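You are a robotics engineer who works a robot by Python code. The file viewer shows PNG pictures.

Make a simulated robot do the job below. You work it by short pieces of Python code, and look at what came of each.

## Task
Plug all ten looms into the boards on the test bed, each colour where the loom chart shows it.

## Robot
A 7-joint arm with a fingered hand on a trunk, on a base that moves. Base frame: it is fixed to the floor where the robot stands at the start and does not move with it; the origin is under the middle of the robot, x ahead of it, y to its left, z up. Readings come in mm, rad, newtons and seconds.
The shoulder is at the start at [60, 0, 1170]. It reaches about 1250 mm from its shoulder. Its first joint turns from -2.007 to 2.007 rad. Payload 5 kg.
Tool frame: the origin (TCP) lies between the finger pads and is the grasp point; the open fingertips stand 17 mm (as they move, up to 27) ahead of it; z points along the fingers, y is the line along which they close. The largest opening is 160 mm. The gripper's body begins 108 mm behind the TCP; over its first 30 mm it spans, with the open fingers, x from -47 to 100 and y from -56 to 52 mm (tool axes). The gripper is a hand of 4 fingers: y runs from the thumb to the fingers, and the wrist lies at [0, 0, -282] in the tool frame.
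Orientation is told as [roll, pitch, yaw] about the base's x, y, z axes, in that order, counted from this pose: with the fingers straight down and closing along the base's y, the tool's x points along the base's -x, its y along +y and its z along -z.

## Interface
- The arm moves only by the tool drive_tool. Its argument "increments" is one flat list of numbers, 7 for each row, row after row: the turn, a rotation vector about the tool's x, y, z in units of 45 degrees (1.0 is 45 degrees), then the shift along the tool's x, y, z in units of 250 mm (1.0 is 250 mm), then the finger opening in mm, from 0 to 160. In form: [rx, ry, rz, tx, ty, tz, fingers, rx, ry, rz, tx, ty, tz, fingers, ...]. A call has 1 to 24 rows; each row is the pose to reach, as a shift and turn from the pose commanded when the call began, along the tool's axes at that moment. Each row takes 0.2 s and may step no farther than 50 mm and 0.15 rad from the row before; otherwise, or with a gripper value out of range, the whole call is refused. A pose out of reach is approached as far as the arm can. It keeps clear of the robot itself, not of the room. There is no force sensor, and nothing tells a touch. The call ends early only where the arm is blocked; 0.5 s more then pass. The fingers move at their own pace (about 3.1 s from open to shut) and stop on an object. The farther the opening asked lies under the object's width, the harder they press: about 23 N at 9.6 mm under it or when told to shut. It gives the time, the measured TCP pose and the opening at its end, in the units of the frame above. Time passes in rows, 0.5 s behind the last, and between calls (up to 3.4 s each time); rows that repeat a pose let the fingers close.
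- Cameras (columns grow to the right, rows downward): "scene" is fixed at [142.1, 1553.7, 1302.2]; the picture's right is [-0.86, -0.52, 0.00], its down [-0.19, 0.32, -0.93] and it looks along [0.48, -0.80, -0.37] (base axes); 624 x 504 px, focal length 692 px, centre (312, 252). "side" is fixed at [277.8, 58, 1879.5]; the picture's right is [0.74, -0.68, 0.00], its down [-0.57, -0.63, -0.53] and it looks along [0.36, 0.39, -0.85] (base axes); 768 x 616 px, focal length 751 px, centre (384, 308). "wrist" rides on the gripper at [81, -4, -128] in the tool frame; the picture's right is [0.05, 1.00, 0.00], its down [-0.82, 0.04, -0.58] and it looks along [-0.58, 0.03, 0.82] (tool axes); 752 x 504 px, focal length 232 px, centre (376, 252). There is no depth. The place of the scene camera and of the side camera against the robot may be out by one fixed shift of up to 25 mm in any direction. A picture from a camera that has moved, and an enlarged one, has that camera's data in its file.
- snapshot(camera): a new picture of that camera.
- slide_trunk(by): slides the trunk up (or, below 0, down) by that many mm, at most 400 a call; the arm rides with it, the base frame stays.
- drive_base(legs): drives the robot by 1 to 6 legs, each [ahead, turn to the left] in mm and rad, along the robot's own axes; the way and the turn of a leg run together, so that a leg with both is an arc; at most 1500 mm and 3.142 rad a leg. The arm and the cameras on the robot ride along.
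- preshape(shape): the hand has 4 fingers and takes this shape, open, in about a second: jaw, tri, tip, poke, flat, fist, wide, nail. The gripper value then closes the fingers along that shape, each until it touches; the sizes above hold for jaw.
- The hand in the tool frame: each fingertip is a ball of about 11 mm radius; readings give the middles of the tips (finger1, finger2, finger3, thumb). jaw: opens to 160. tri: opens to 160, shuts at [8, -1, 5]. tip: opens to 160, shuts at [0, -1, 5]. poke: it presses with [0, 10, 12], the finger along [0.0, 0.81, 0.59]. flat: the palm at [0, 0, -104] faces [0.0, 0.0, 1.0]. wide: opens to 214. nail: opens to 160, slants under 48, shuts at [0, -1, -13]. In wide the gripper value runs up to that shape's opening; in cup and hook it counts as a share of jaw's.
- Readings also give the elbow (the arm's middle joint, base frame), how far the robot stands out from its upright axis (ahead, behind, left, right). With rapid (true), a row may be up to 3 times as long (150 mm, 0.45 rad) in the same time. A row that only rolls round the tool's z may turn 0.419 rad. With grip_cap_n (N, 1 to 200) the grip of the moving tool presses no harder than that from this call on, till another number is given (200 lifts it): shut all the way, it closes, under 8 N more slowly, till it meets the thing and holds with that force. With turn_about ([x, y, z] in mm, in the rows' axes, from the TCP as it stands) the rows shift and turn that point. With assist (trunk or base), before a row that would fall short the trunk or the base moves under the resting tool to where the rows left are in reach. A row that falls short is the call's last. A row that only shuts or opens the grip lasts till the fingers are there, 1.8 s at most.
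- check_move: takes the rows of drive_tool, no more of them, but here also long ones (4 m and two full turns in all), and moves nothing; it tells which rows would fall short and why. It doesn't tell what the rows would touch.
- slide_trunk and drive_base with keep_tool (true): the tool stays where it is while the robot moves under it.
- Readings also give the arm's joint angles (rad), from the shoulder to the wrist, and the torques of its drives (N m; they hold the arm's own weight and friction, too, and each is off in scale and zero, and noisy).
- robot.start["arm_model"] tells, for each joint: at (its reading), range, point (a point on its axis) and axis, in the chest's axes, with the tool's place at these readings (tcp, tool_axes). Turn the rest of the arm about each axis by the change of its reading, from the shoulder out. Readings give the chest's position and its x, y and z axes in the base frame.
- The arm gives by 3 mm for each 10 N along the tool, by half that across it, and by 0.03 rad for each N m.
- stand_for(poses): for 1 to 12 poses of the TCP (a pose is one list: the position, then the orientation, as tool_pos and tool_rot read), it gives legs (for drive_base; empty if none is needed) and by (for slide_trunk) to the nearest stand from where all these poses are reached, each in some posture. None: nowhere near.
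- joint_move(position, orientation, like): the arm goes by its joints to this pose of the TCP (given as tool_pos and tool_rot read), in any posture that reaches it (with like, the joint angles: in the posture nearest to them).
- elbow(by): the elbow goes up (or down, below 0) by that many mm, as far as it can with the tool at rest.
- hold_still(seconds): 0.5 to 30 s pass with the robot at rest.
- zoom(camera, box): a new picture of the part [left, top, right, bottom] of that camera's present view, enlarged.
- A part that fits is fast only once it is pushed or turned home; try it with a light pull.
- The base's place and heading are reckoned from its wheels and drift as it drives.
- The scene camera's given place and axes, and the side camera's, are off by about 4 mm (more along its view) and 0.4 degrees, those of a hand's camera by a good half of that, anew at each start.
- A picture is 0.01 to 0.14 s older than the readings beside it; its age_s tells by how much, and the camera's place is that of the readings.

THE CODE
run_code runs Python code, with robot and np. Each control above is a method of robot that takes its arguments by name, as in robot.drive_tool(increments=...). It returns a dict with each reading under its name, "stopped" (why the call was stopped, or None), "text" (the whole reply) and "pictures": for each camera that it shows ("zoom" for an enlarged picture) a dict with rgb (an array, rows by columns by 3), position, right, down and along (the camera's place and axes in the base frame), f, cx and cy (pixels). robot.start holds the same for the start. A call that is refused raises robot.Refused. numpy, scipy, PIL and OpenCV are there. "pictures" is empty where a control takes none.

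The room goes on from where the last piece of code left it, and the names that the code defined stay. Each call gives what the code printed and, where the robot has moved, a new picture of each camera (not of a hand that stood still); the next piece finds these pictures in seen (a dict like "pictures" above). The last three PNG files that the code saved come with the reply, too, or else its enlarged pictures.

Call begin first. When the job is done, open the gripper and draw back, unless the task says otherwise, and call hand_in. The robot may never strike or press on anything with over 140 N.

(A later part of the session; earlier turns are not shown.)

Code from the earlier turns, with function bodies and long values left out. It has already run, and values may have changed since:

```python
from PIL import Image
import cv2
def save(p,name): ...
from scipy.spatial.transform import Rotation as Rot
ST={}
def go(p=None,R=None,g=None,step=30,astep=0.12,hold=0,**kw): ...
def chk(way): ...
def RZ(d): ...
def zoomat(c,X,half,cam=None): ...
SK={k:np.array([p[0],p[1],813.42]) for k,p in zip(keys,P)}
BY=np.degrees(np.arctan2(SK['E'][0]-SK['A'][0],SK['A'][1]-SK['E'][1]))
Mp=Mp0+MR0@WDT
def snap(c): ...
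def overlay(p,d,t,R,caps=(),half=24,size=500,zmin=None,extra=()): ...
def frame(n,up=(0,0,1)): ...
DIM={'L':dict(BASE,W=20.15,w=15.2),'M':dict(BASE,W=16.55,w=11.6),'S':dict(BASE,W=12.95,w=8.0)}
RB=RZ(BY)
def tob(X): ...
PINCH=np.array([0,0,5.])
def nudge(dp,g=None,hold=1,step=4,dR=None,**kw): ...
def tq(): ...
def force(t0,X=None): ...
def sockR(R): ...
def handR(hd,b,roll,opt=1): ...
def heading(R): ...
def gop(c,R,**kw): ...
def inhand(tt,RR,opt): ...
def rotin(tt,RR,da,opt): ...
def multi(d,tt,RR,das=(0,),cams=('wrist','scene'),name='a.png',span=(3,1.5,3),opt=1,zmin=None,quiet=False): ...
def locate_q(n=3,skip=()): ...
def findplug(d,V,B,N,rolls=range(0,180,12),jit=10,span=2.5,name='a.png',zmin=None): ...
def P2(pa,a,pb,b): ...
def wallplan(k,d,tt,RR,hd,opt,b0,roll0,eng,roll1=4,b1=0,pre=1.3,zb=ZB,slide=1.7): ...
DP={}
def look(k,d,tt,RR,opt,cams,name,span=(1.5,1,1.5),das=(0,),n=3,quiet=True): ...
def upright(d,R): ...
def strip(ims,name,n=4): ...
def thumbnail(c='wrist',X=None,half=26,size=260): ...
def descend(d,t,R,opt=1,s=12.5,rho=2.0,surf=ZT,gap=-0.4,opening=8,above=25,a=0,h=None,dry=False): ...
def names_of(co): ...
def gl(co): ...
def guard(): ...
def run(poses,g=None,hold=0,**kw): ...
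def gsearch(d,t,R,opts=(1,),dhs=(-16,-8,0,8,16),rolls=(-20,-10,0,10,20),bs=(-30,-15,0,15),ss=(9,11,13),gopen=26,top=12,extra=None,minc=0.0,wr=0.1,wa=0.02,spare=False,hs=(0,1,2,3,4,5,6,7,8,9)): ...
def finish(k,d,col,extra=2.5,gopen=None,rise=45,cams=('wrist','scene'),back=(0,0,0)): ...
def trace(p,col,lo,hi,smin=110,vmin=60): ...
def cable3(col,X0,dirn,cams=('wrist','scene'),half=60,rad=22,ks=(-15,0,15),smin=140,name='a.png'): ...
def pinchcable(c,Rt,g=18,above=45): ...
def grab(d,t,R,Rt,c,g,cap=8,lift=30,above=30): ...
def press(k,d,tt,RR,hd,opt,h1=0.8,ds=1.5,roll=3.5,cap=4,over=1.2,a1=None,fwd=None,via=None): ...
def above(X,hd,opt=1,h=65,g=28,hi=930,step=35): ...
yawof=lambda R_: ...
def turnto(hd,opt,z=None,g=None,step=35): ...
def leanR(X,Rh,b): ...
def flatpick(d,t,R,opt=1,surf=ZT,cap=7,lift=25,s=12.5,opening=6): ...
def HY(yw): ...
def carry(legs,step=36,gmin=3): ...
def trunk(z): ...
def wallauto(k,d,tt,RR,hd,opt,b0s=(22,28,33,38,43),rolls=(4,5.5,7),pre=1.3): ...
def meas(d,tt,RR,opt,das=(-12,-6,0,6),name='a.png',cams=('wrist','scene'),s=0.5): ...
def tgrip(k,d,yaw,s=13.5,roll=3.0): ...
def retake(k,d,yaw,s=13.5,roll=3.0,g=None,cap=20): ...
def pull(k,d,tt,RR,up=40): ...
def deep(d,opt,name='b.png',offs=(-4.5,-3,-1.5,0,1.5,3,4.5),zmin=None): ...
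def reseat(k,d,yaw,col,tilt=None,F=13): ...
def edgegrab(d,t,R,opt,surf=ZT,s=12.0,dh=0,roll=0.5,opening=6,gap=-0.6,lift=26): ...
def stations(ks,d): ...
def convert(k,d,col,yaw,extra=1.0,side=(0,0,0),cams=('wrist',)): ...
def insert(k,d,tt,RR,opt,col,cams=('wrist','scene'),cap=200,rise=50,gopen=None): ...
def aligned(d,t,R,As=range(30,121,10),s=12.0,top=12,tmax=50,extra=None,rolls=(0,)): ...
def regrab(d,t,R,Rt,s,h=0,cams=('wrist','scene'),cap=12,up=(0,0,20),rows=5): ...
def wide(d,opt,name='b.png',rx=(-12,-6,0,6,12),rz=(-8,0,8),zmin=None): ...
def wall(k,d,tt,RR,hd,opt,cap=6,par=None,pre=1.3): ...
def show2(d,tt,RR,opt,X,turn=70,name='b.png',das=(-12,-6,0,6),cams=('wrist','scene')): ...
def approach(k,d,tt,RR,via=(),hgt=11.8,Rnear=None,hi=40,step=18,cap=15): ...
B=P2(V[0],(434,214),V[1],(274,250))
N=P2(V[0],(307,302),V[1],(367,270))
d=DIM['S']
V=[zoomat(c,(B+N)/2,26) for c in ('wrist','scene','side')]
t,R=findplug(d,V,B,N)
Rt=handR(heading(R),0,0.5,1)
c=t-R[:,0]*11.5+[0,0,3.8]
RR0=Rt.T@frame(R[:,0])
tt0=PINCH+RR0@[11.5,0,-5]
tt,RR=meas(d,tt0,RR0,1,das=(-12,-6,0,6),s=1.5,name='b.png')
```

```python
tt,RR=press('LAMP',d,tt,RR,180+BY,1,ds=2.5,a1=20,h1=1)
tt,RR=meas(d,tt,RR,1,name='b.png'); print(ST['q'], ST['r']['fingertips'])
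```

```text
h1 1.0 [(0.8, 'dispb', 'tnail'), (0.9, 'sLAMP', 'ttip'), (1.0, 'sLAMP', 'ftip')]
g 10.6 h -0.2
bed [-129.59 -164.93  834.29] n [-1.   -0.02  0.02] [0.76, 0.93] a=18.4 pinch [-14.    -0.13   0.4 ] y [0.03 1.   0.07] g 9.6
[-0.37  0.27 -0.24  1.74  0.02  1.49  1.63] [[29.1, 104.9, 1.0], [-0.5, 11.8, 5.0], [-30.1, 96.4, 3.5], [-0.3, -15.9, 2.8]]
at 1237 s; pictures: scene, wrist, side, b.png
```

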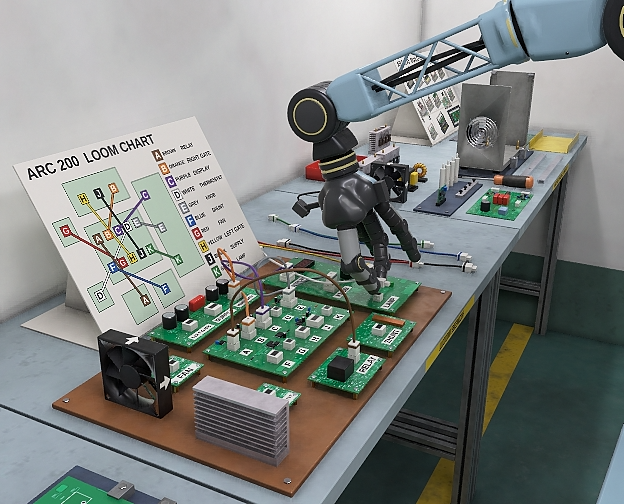

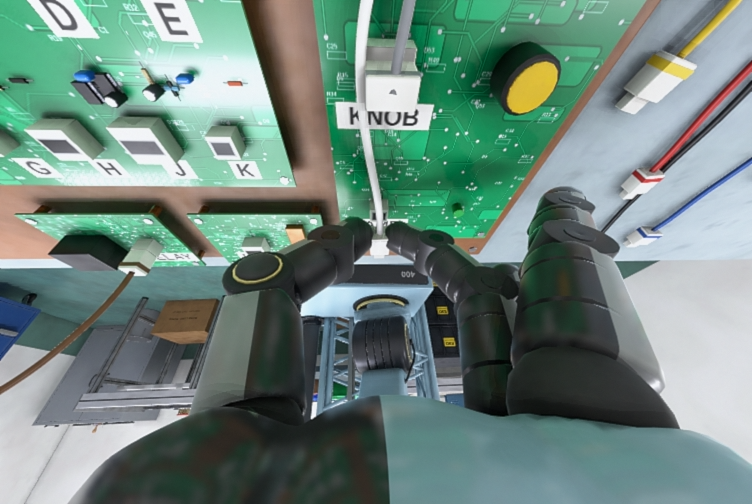

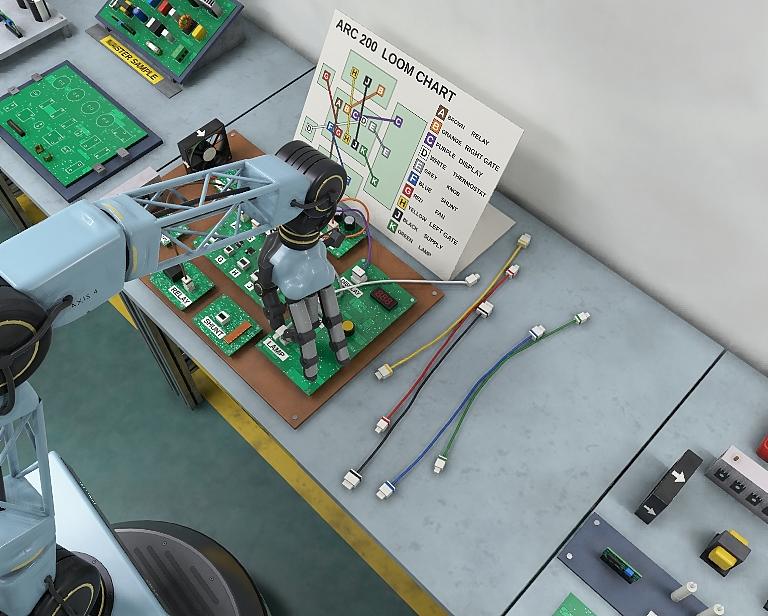

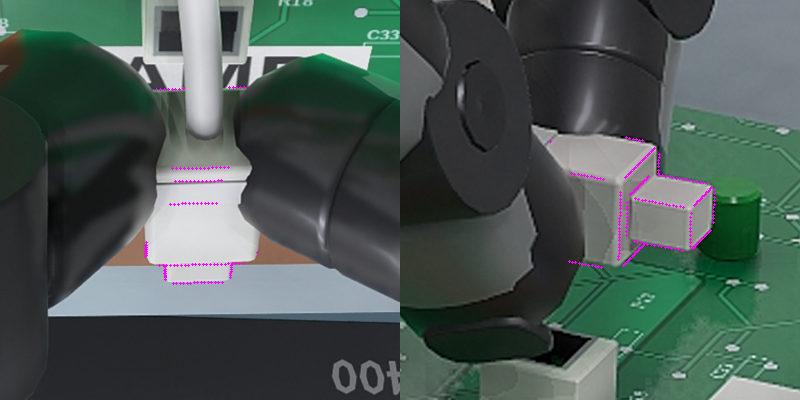

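```python
def wall2(k,d,tt,RR,hd,opt,b0=38,roll0=5.5,eng=2.8,cap=6,pre=1.3,g=0,stages=3,hmax=4.3,cams=('wrist','scene')):
    P,m,e,th=wallplan(k,d,tt,RR,hd,opt,b0,roll0,eng,pre=pre); print(m,round(e,1),round(th)); assert m[0]>-0.3 and e>1.7
    n=RZ(hd)[:,0]; a0,pin=inhand(tt,RR,opt); c0,Ra=P[0]
    s=chk([(c0+[0,0,14]-Ra@PINCH,Ra),(c0-Ra@PINCH,Ra),(P[-1][0]-P[-1][1]@PINCH,P[-1][1])]); assert s.startswith('every'),s
    gop(c0+[0,0,16],Ra,step=12,astep=0.1,hold=0); gop(c0+[0,0,5],Ra,step=5,hold=1)
    fx=locate_q(2,skip=(k,)); w=snap('wrist'); ow=w['tp']-ST['p']; print('fix',fx,ow)
    gop(c0-ow,Ra,step=3,hold=1,g=g,grip_cap_n=cap)
    rows=[((c0+P[1][0])/2,Ra)]+P[1:]; cut=np.linspace(0,len(rows),stages+1).round().astype(int); ims=[]; prev=(c0,Ra)
    for i in range(stages):
        ST['p']=prev[0]-prev[1]@PINCH; ST['R']=prev[1]
        seg=rows[cut[i]:cut[i+1]]; run([(c-R_@PINCH,R_) for c,R_ in seg],hold=0); prev=seg[-1]
        a,pin=inhand(tt,RR,opt); u=(cut[i+1]-2)/(len(rows)-2); ph=a0+b0+(90-a0-b0)*min(1,1.5*u); ap=ph-b0*(1-max(0,(u-0.15)/0.85))
        t1,R1=rotin(tt,RR,ap-a,opt); t1=t1-R1[:,2]*1.7*np.radians(ap-a)
        DP.update(r=np.linalg.norm(t1-R1[:,0]*9-Mp),s=0.8)
        try: tt,RR=multi(d,t1,R1,das=(-7,0,7),cams=cams,name='a.png',span=(2,1.5,2.5),opt=opt,zmin=813.5,quiet=True)
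        finally: DP.clear()
        ims.append(np.array(Image.open('a.png').convert('RGB'))[::2,::2]); a,pin=inhand(tt,RR,opt); ft=ST['r']['fingertips']
        print('stage',i,'aim %.0f a %.0f s %.1f h %.1f'%(ap,a,-pin[0],pin[2]),ST['fq'],'y',RR[1,:],'g',ST['r']['grip_width'],'tips %.1f'%(ft[1][1]-ft[3][1]))
        if pin[2]>hmax: break
    nudge(-n*5,step=3,hold=0,grip_cap_n=13); nudge([0,0,16],step=6,hold=1); save(np.hstack(ims),'a.png')
    return tt,RR
from PIL import Image
tt,RR=wall2('LAMP',d,tt,RR,180+BY,1)
tt,RR=meas(d,tt,RR,1,name='b.png')
```

```text
(4.8, 'dispb', 'sp-30') 2.8 50
fix True [-0.68 -0.76 -0.57]
stage 0 aim 35 a 35 s 13.9 h 1.5 [0.73, 0.69] y [-0.07  0.99  0.08] g 10.1 tips 29.5
stage 1 aim 74 a 63 s 13.4 h 4.9 [0.76, 0.75] y [-0.06  1.    0.03] g 9.8 tips 26.2
bed [-104.49 -164.22  834.95] n [-0.2   0.09 -0.98] [0.72, 0.59] a=62.7 pinch [-12.64  -1.12   4.31] y [-0.16  0.99  0.01] g 6.6
at 1248 s; pictures: scene, wrist, side, a.png, b.png
```

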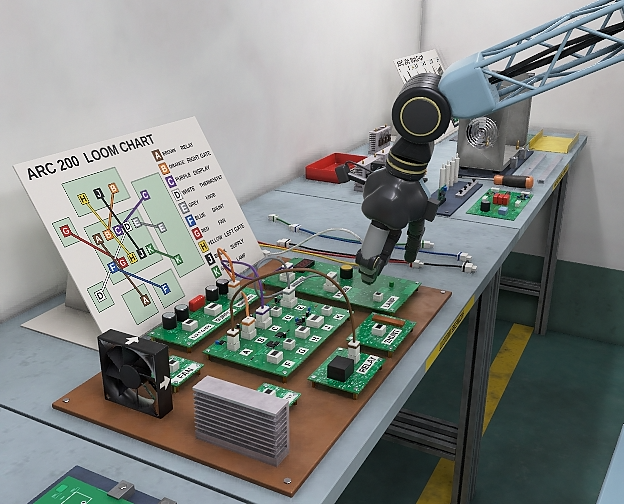

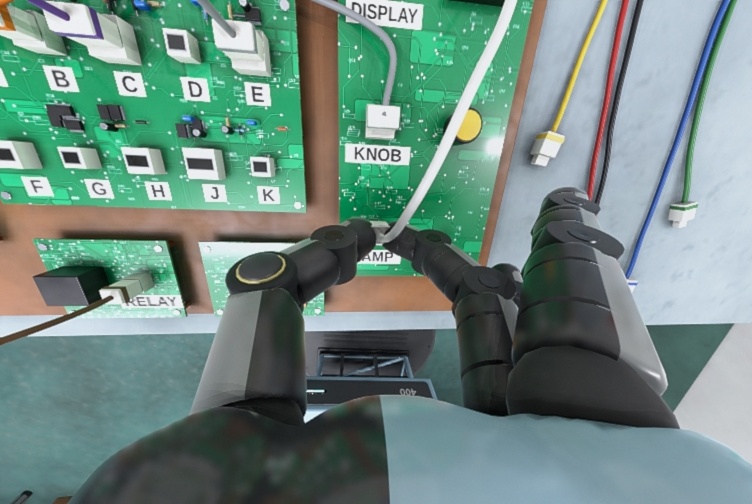

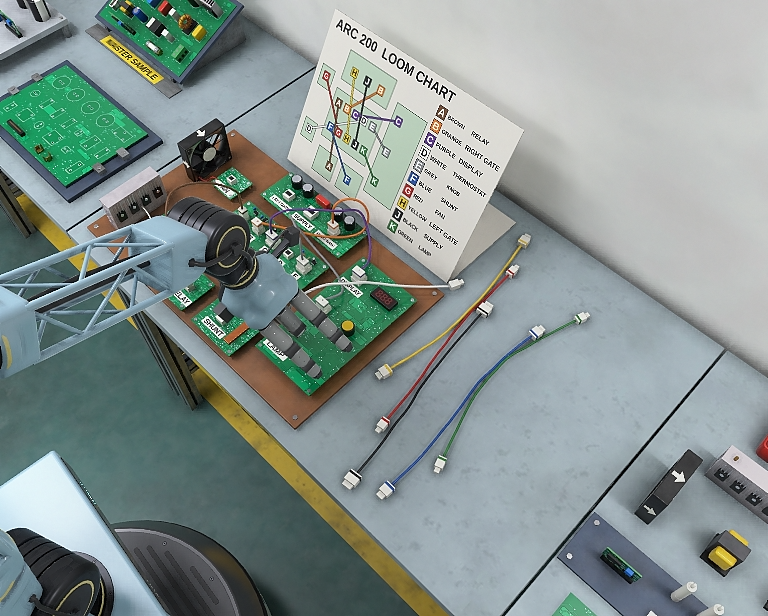

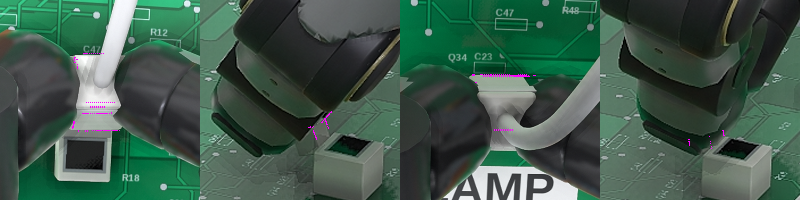

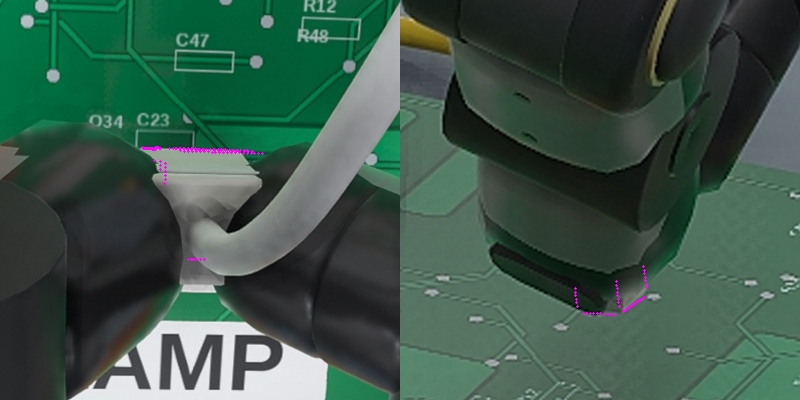

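```python
print(ST['r']['fingertips'],ST['r']['grip_width'])
nudge([0,0,0],hold=0,grip_cap_n=5)
print(ST['r']['fingertips'],ST['r']['grip_width'])
Rk=ST['R'].copy()
go(ST['p']+[-5,0,14],RZ(60)@Rk,step=18,astep=0.14,hold=1); locate_q()
multi(d,tt,RR,das=(-8,0,8),cams=('wrist','scene'),name=None,span=(3,3,3.5),opt=1,quiet=True)
tt,RR=deep(d,1,'b.png',offs=(-3,-1.5,0,1.5,3)); print(ST['r']['fingertips'],ST['r']['grip_width'])
```

```text
[[30.7, 105.9, 0.3], [0.3, 10.0, 5.1], [-30.5, 95.1, 5.4], [-0.1, -13.9, 2.8]] 6.6
[[30.1, 107.5, -1.0], [0.3, 11.2, 5.4], [-30.3, 93.5, 4.6], [-0.1, -13.9, 2.8]] 5.9
[(-4.2, [0.36, 0.49]), (-0.8, [0.88, 0.39]), (-0.0, [0.59, 0.73]), (0.3, [0.65, 0.67]), (3.2, [0.58, 0.3])]
a 70 s 13.7 h 3.0 y [-0.06  1.    0.02] [0.65, 0.67]
[[29.2, 100.3, 1.4], [-0.7, 10.9, 5.7], [-29.6, 98.8, 2.0], [0.8, -14.4, 4.0]] 4.0
at 1251 s; pictures: scene, wrist, side, b.png
```

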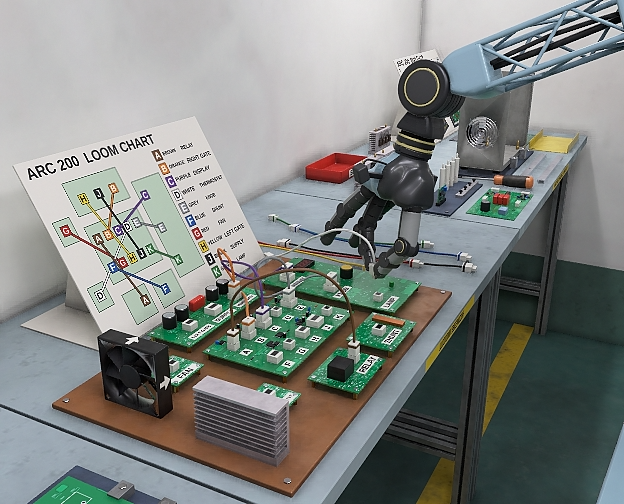

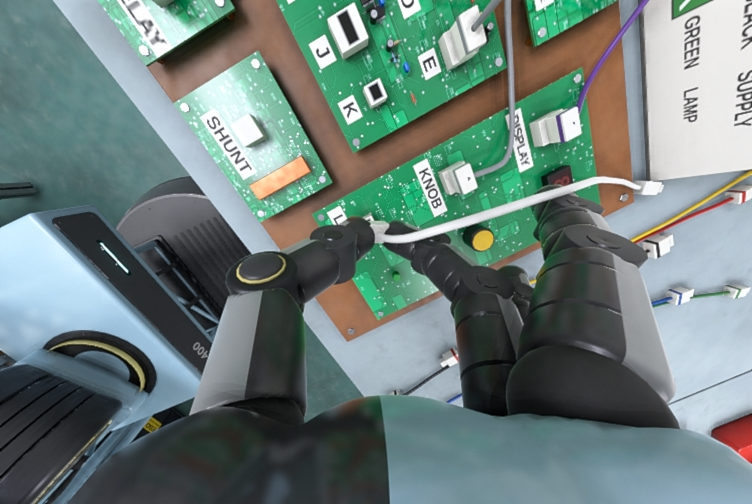

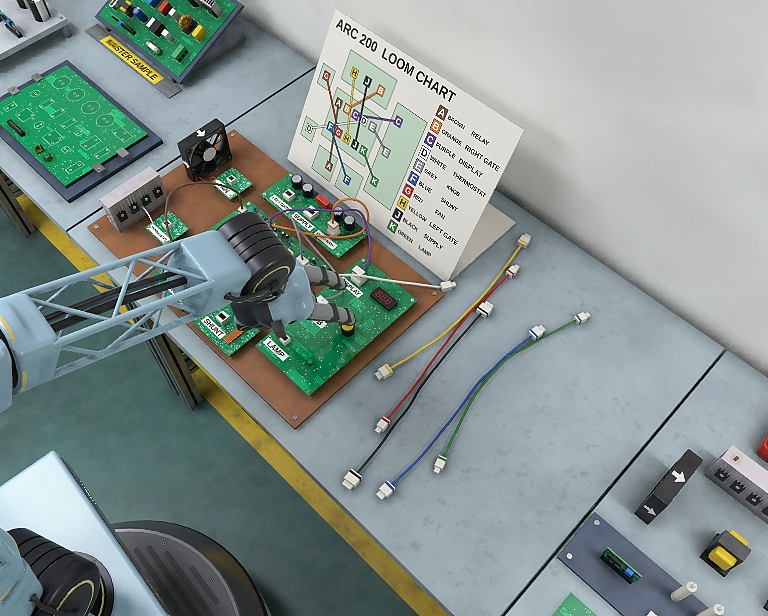

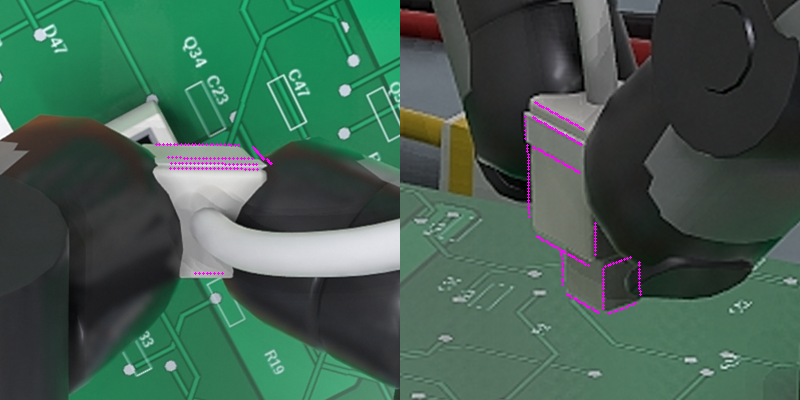

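```python
ST['g']=2.0
approach('LAMP',d,tt,RR,Rnear=Rk,hi=20,cap=6)
tt,RR,e,rv=look('LAMP',d,tt,RR,1,('wrist',),'a.png',span=(2.5,1.5,2.5),das=(-4,0,4)); print(ST['r']['fingertips'])
```

```text
seat clear [(8.0, 'dispb', 'tnail'), (9.8, 'dispb', 'sp-30'), (10.1, 'dispb', 'fnail'), (10.2, 'dispb', 'spn-30')]
nose [4.94 0.11 2.66] turn [ 1.  -8.7 -0.5] [0.74] a 79 s 15.2 h 5.0 g 4.0 fix 3
[[29.8, 96.8, 4.1], [-0.7, 10.9, 5.7], [-30.5, 96.6, 4.5], [0.8, -14.4, 4.0]]
at 1254 s; pictures: scene, wrist, side, a.png
```

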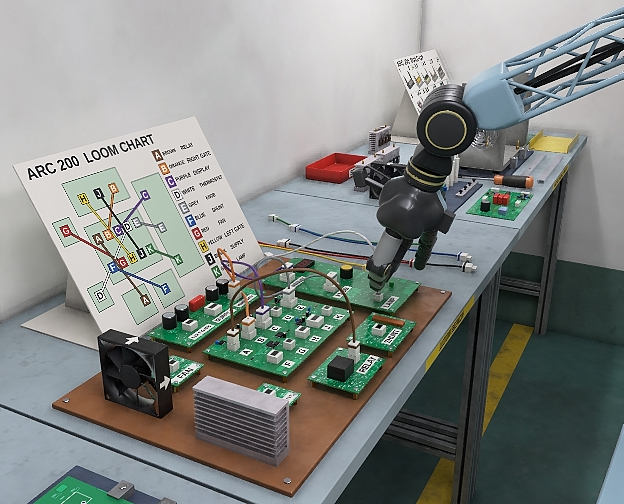

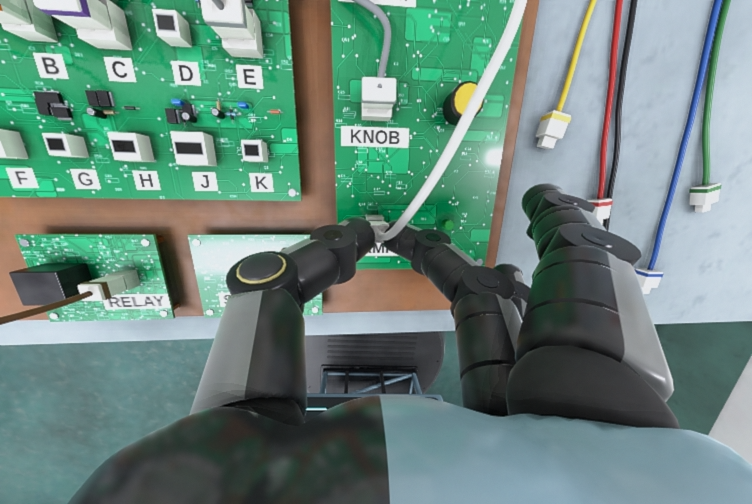

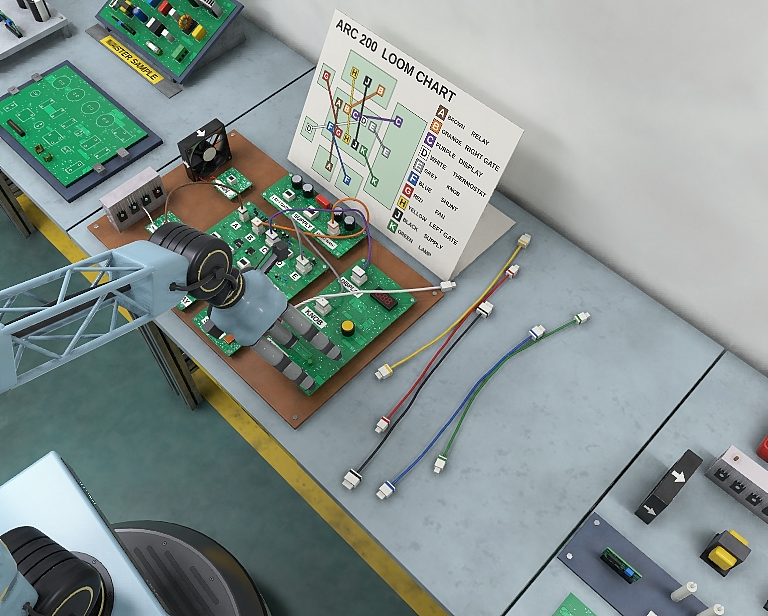

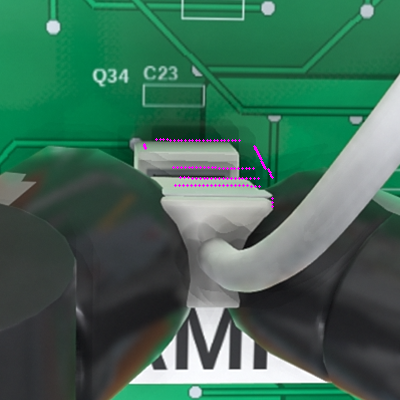

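```python
Q=sockR(ST['R']@RR); tt=ST['R'].T@(SK['LAMP']+[0,0,11.8]-ST['p']); RR=ST['R'].T@Q; print(inhand(tt,RR,1))
tt,RR,e,rv=look('LAMP',d,tt,RR,1,('wrist','scene'),'a.png',span=(1,1,1),das=(0,))
save(np.hstack([cv2.resize(zoomat(c_,SK['LAMP']+[0,0,10],24)['rgb'],(520,420)) for c_ in ('wrist','scene','side')]),'b.png')
```

```text
(np.float64(70.24935560883146), array([-12.28,   2.45,   2.48]))
nose [-0.31  0.01  4.48] turn [-0.9 -1.1 -0.4] [0.5, 0.69] a 71 s 12.4 h 2.8 g 4.0 fix 3
at 1254 s; pictures: a.png, b.png
```

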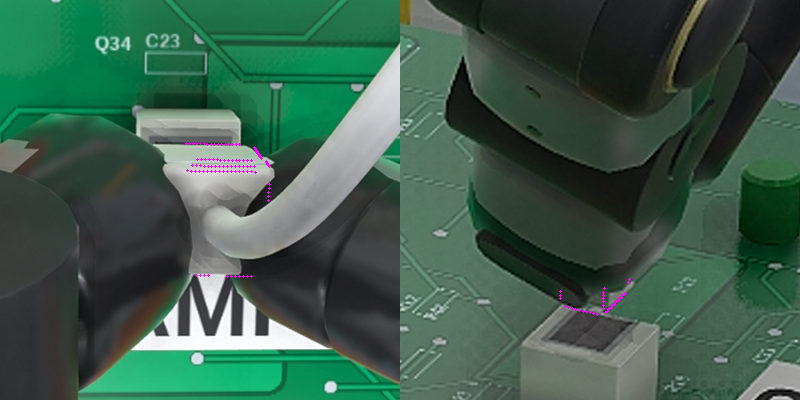

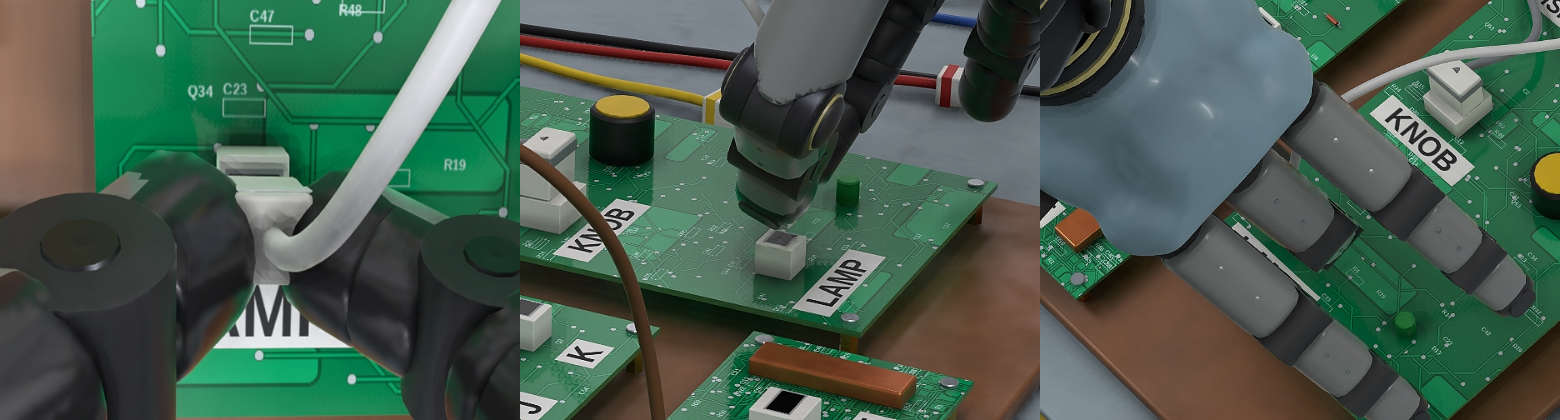

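```python
t0=tq(); ST['t0']=t0; ims=[]
for dz in (3.0,3.0,2.5,2.5):
    nudge([0,0,-dz],step=2,grip_cap_n=8)
    tt,RR,e,rv=look('LAMP',d,tt,RR,1,('wrist','scene'),'a.png',span=(1,1,1),das=(0,)); F=force(t0)@RB; print('   F',F.round(0))
    ims.append(np.array(Image.open('a.png').convert('RGB')))
    if np.abs(rv).max()>7 or (e[2]>-1.5 and F[2]>5): break
save(np.vstack(ims),'a.png')
```

```text
nose [-0.64 -2.18  1.34] turn [-5.8 -1.5  0.4] [0.79, 0.61] a 72 s 13.0 h 2.6 g 4.0 fix 3
   F [ 1. -2. -1.]
nose [ 0.21 -3.04 -0.52] turn [-5.  -3.2  1.3] [0.65, 1.0] a 74 s 12.7 h 3.4 g 4.2 fix 3
   F [ 1. -1.  1.]
nose [ 0.45 -2.   -0.94] turn [-6.6 -4.4  1.6] [0.67, 0] a 75 s 11.4 h 3.4 g 4.3 fix 3
   F [ 1. -1.  2.]
nose [ 0.46 -1.93 -0.43] turn [-5.8 -4.5  1.6] [0.55, 0] a 75 s 9.7 h 3.7 g 4.8 fix 3
   F [-0. -1.  5.]
at 1258 s; pictures: scene, wrist, side, a.png
```

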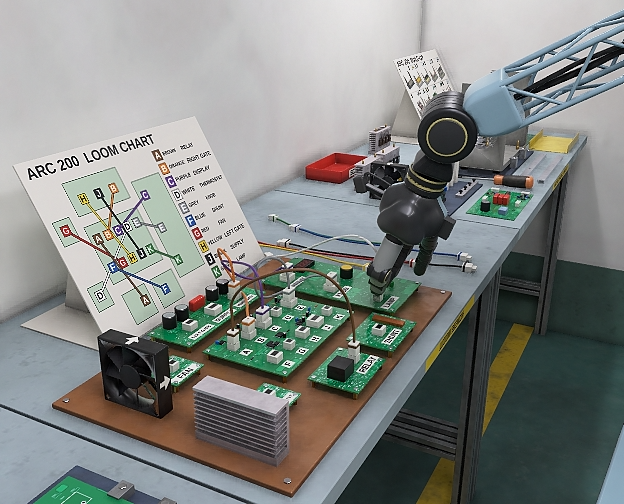

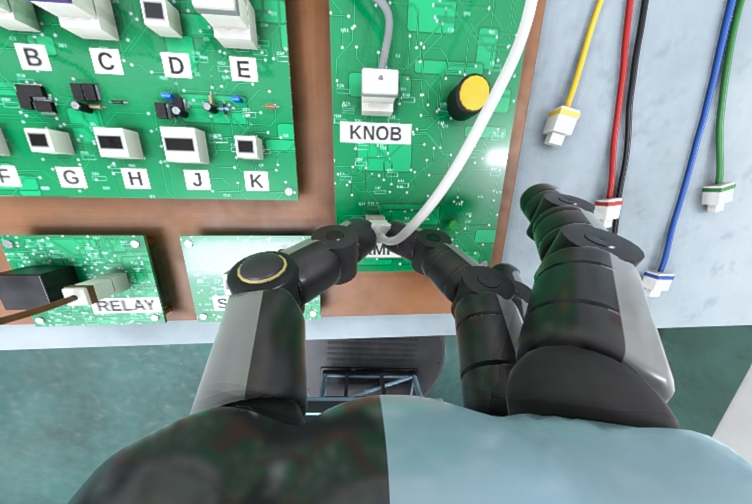

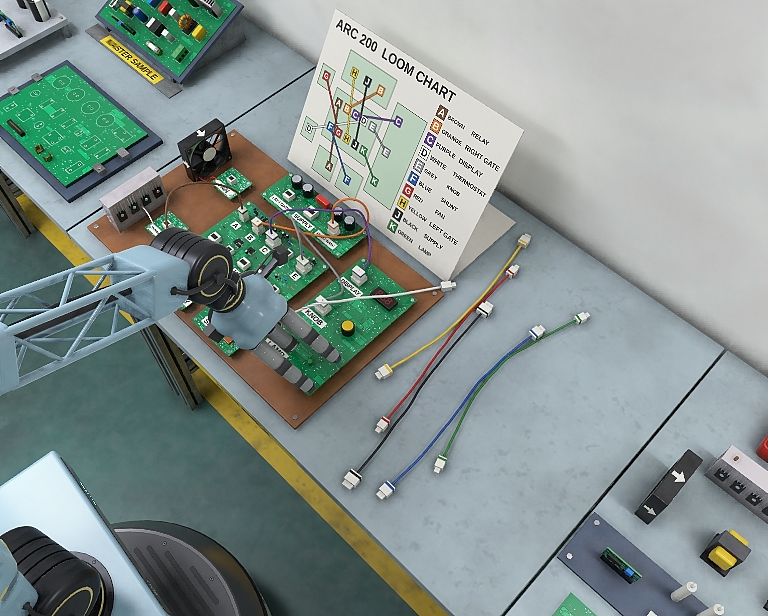

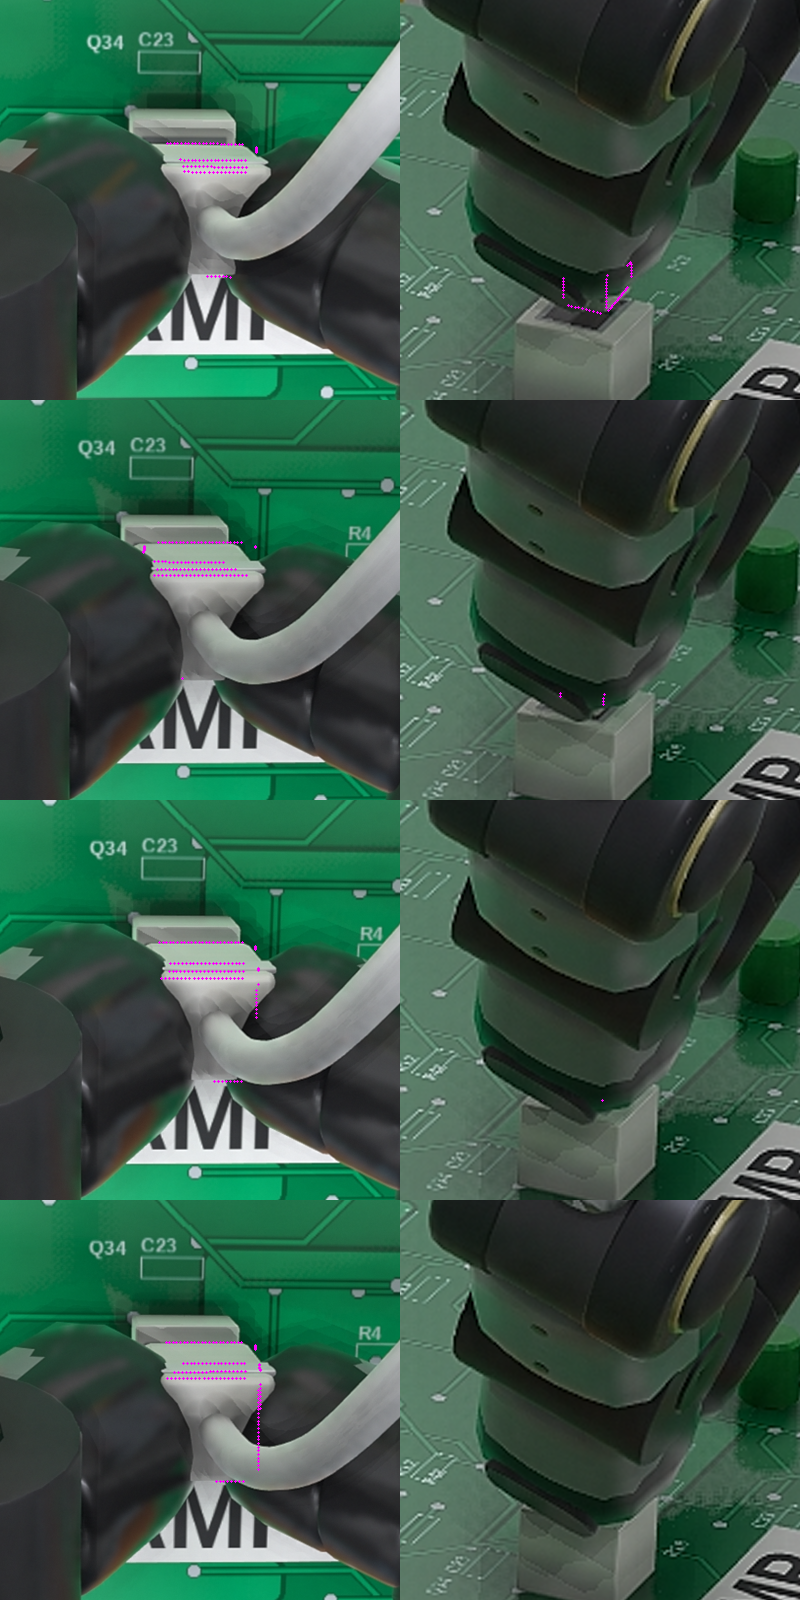

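```python
nudge([0,0,6],step=3,hold=0)
Rk=ST['R'].copy()
go(ST['p']+[-12,-25,18],RZ(66)@Rk,step=18,astep=0.14,hold=1); locate_q()
multi(d,tt,RR,das=(-8,0,8),cams=('wrist','scene'),name=None,span=(3,3,3.5),opt=1,quiet=True)
tt,RR=wide(d,1,'b.png'); print(inhand(tt,RR,1),ST['r']['fingertips'],ST['r']['grip_width'])
```

```text
[(-3.8, [0.68, 0.49]), (-0.1, [0.69, 0.95]), (-0.0, [0.69, 0.95]), (0.0, [0.69, 0.95]), (3.1, [0.87, 0.37])]
a 72 s 12.0 h 3.2 y [-0.13  0.99  0.03] [0.69, 0.95]
(np.float64(72.17413857570097), array([-12.04,   0.48,   3.16])) [[29.6, 95.5, 4.1], [0.5, 11.4, 6.8], [-30.0, 94.7, 4.0], [0.1, -14.0, 3.5]] 4.7
at 1261 s; pictures: scene, wrist, side, b.png
```

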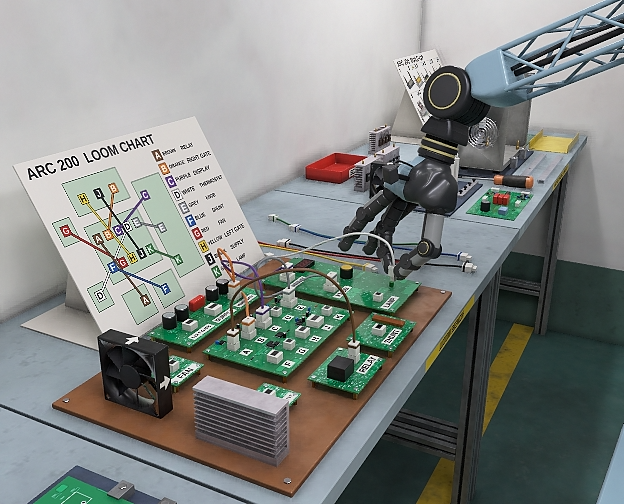

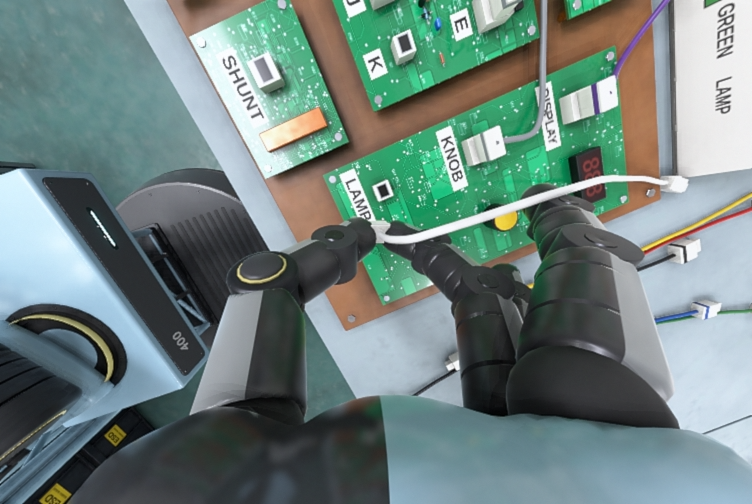

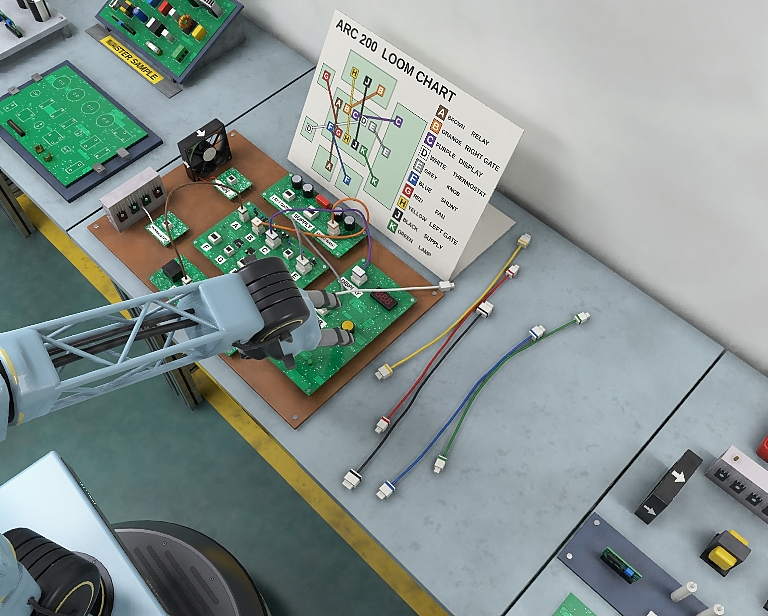

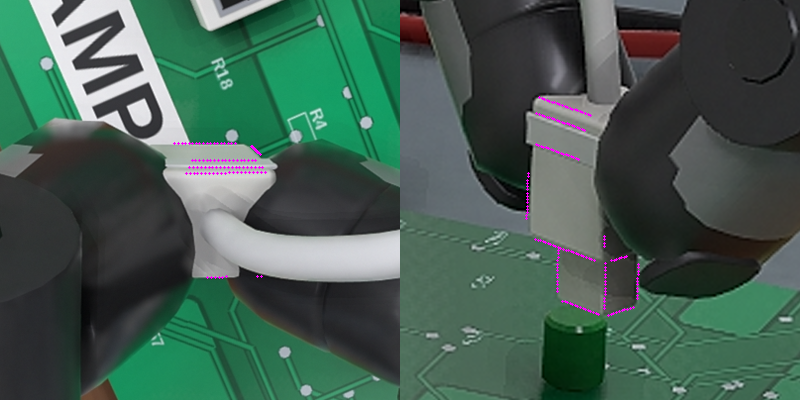

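```python
def blind(k,d,tt,RR,hgt=2.0,n=2):
    """line up by the known hold and the camera's fix on the sockets"""
    for i in range(n+1):
        fx=locate_q(3,skip=(k,)); w=snap('wrist'); t=w['tp']+w['tR']@tt; R=w['tR']@RR; c=t+R[:,0]*d['l']; e=(c-SK[k])@RB
        rv=np.degrees(Rot.from_matrix(R@sockR(R).T).as_rotvec()@RB); print('blind',fx,e,rv.round(1))
        if i==n or (np.abs(e[:2]).max()<0.3 and abs(e[2]-hgt)<1 and np.abs(rv).max()<1): break
        dR=sockR(R)@R.T if np.abs(rv).max()>0.8 else np.eye(3)
        go(SK[k]+[0,0,hgt]+dR@(ST['p']-c),dR@ST['R'],step=4,astep=0.05,hold=1)
    ST['plug']=(t,R); return e
def tri3(X,half=22,name='b.png',cams=('wrist','scene'),over=None):
    V=[zoomat(c_,X,half) for c_ in cams]
    save(np.hstack([cv2.resize(p['rgb'],(int(420*p['rgb'].shape[1]/p['rgb'].shape[0]),420)) for p in V]),name); return V
approach('LAMP',d,tt,RR,Rnear=Rk,hi=15,cap=8)
e=blind('LAMP',d,tt,RR,hgt=2.5)
t,R=ST['plug']; V=[zoomat(c_,t,30) for c_ in ('wrist','scene')]
save(np.hstack([overlay(p_,d,t,R,size=600,half=24,caps=[]) for p_ in V]),'b.png')
```

```text
seat clear [(5.2, 'dispb', 'tnail'), (19.9, 'bed', 'tnail'), (27.3, 'shb', 'ttip'), (27.9, 'table', 'tnail')]
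blind True [1.13 0.78 3.4 ] [-0.  -0.2  0.2]
blind True [0.27 0.37 2.67] [-0.1 -0.2  0.2]
blind True [-0.57  0.08  2.31] [-0.1 -0.3  0.2]
at 1270 s; pictures: scene, wrist, side, b.png
```

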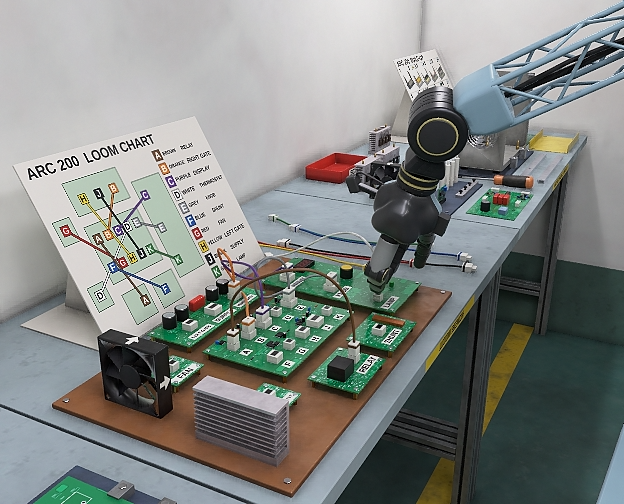

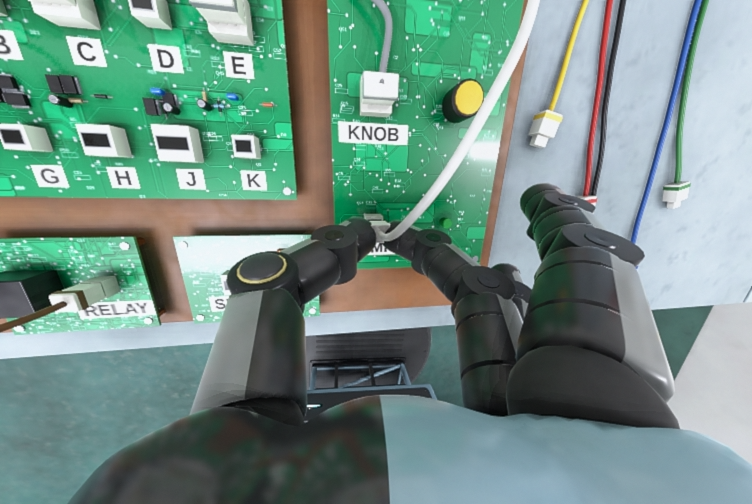

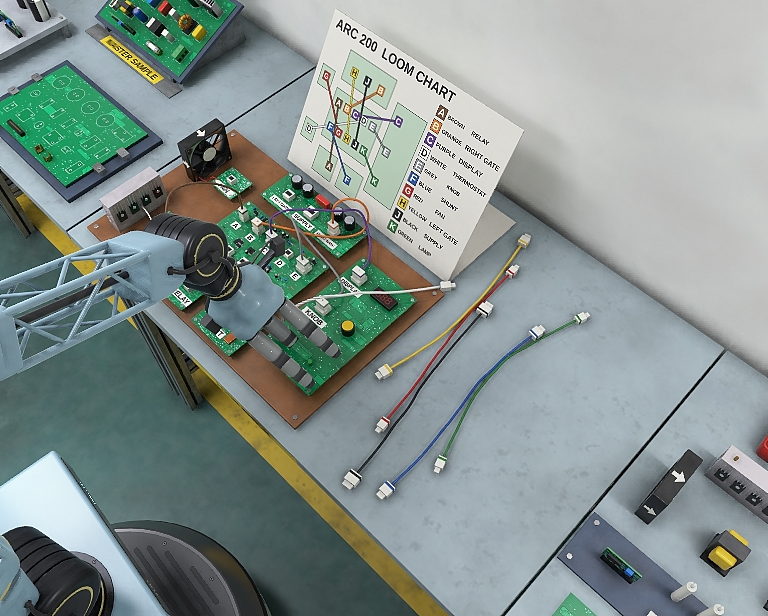

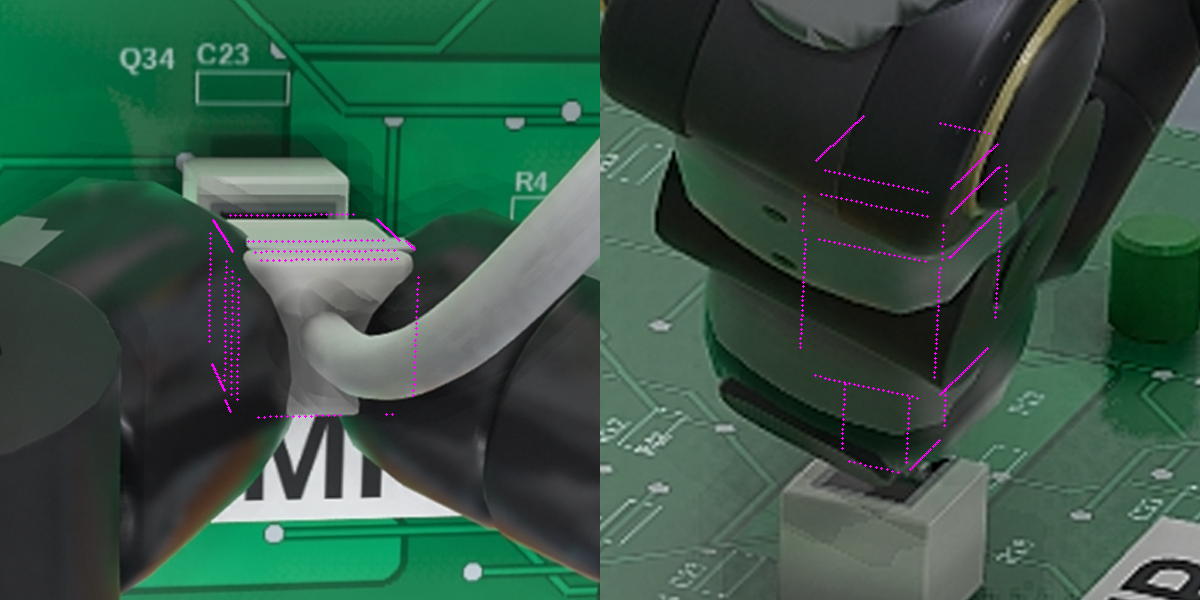

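```python
t0=tq(); ST['t0']=t0; P0=ST['p']+RB@[0.3,0,0]; Rr=ST['R']
run([(P0+RB@[x_,y_,-z_],Rr) for x_,y_,z_ in ((0,0,1.5),(0,0.8,2.6),(0,-0.8,3.2),(0.6,0,3.8),(-0.6,0,4.4),(0,0,5.5))],hold=1,grip_cap_n=10)
ims=[]
for i in range(3):
    tt1,RR1,e,rv=look('LAMP',d,tt,RR,1,('wrist',),'a.png',span=(1,1,1),das=(0,)); F=force(t0)@RB; print('   F',F.round(0),end=' '); blind('LAMP',d,tt,RR,n=0)
    ims.append(np.array(Image.open('a.png').convert('RGB')))
    if i==2 or F[2]>5.5: break
    nudge([0,0,-2.5],step=2)
save(np.hstack(ims),'a.png')
```

```text
nose [ 0.44  0.3  -1.52] turn [ 0.2 -1.2 -0.1] [0.71] a 73 s 12.0 h 3.2 g 3.6 fix 3
   F [1. 0. 3.] blind True [ 0.05  0.62 -1.57] [-0.1 -0.2  0.2]
nose [ 0.45  0.41 -2.91] turn [ 1.7 -1.4 -0. ] [0.75] a 73 s 12.0 h 3.1 g 3.6 fix 3
   F [0. 0. 6.] blind True [ 0.09  0.68 -3.04] [ 0.4 -0.2  0.2]
at 1275 s; pictures: scene, wrist, side, a.png
```

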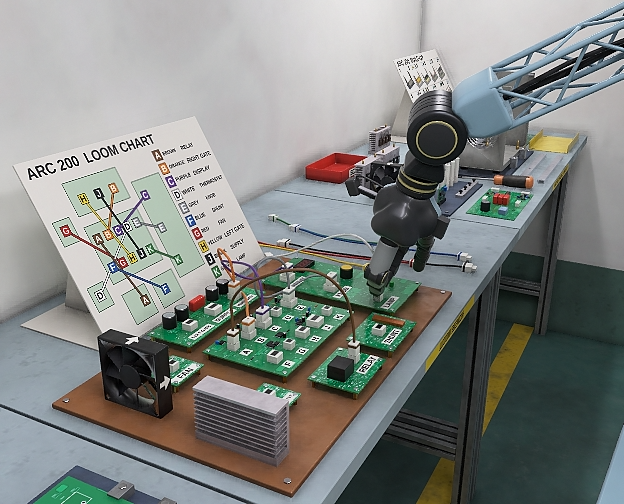

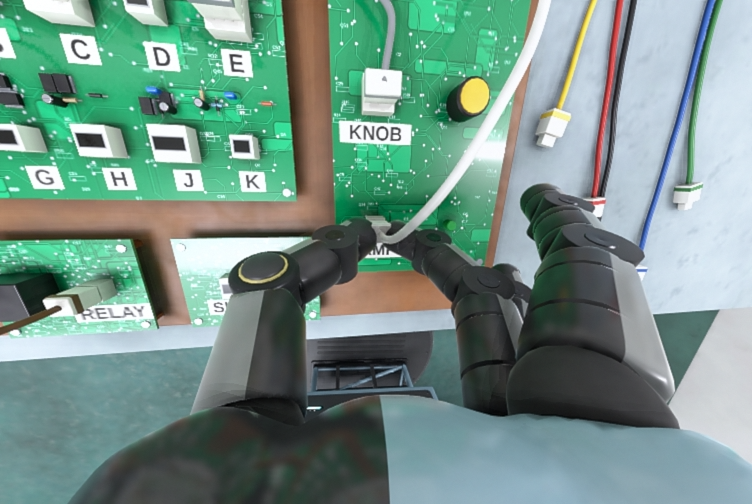

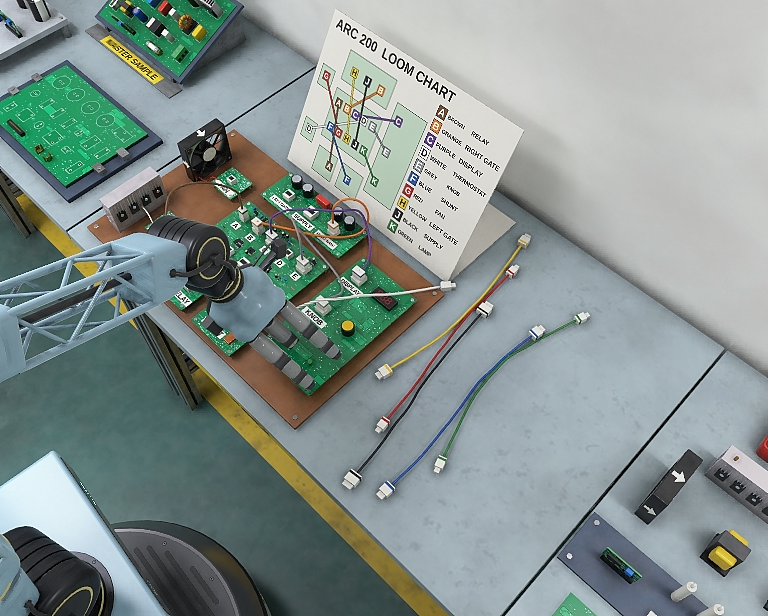

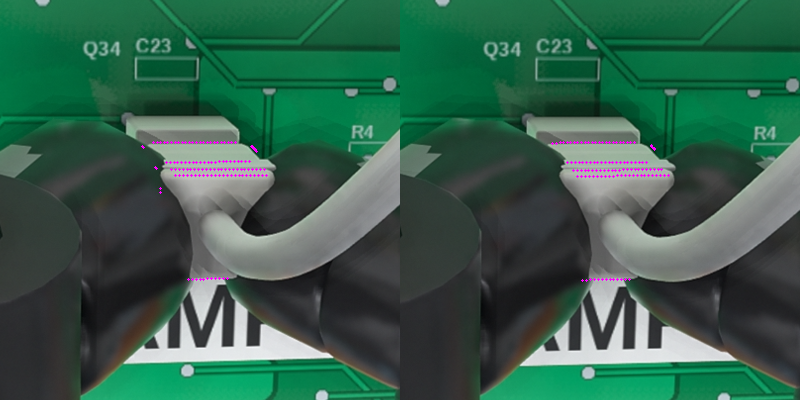

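```python
ims=[]
for i in range(4):
    nudge(RB@[0,-0.2,-2.6],step=2,grip_cap_n=14)
    tt,RR,e,rv=look('LAMP',d,tt,RR,1,('wrist',),'a.png',span=(1,1,1),das=(0,)); F=force(t0)@RB; print('   F',F.round(0))
    ims.append(np.array(Image.open('a.png').convert('RGB')))
    if e[2]<-6.8 or F[2]>15 or np.abs(rv).max()>8: break
save(np.hstack(ims),'a.png')
```

```text
nose [ 0.18  0.03 -4.6 ] turn [ 1.  -1.9  0.4] [0.66] a 74 s 12.0 h 3.1 g 3.6 fix 3
   F [0. 1. 7.]
nose [ 0.32 -0.13 -6.74] turn [ 0.4 -1.5  0.3] [0.61] a 73 s 12.0 h 2.9 g 3.6 fix 3
   F [-1.  1.  8.]
nose [-1.03  0.37 -8.86] turn [ 0.3  0.1 -2.7] [0.57] a 72 s 11.8 h 2.1 g 4.3 fix 3
   F [1. 1. 9.]
at 1278 s; pictures: scene, wrist, side, a.png
```

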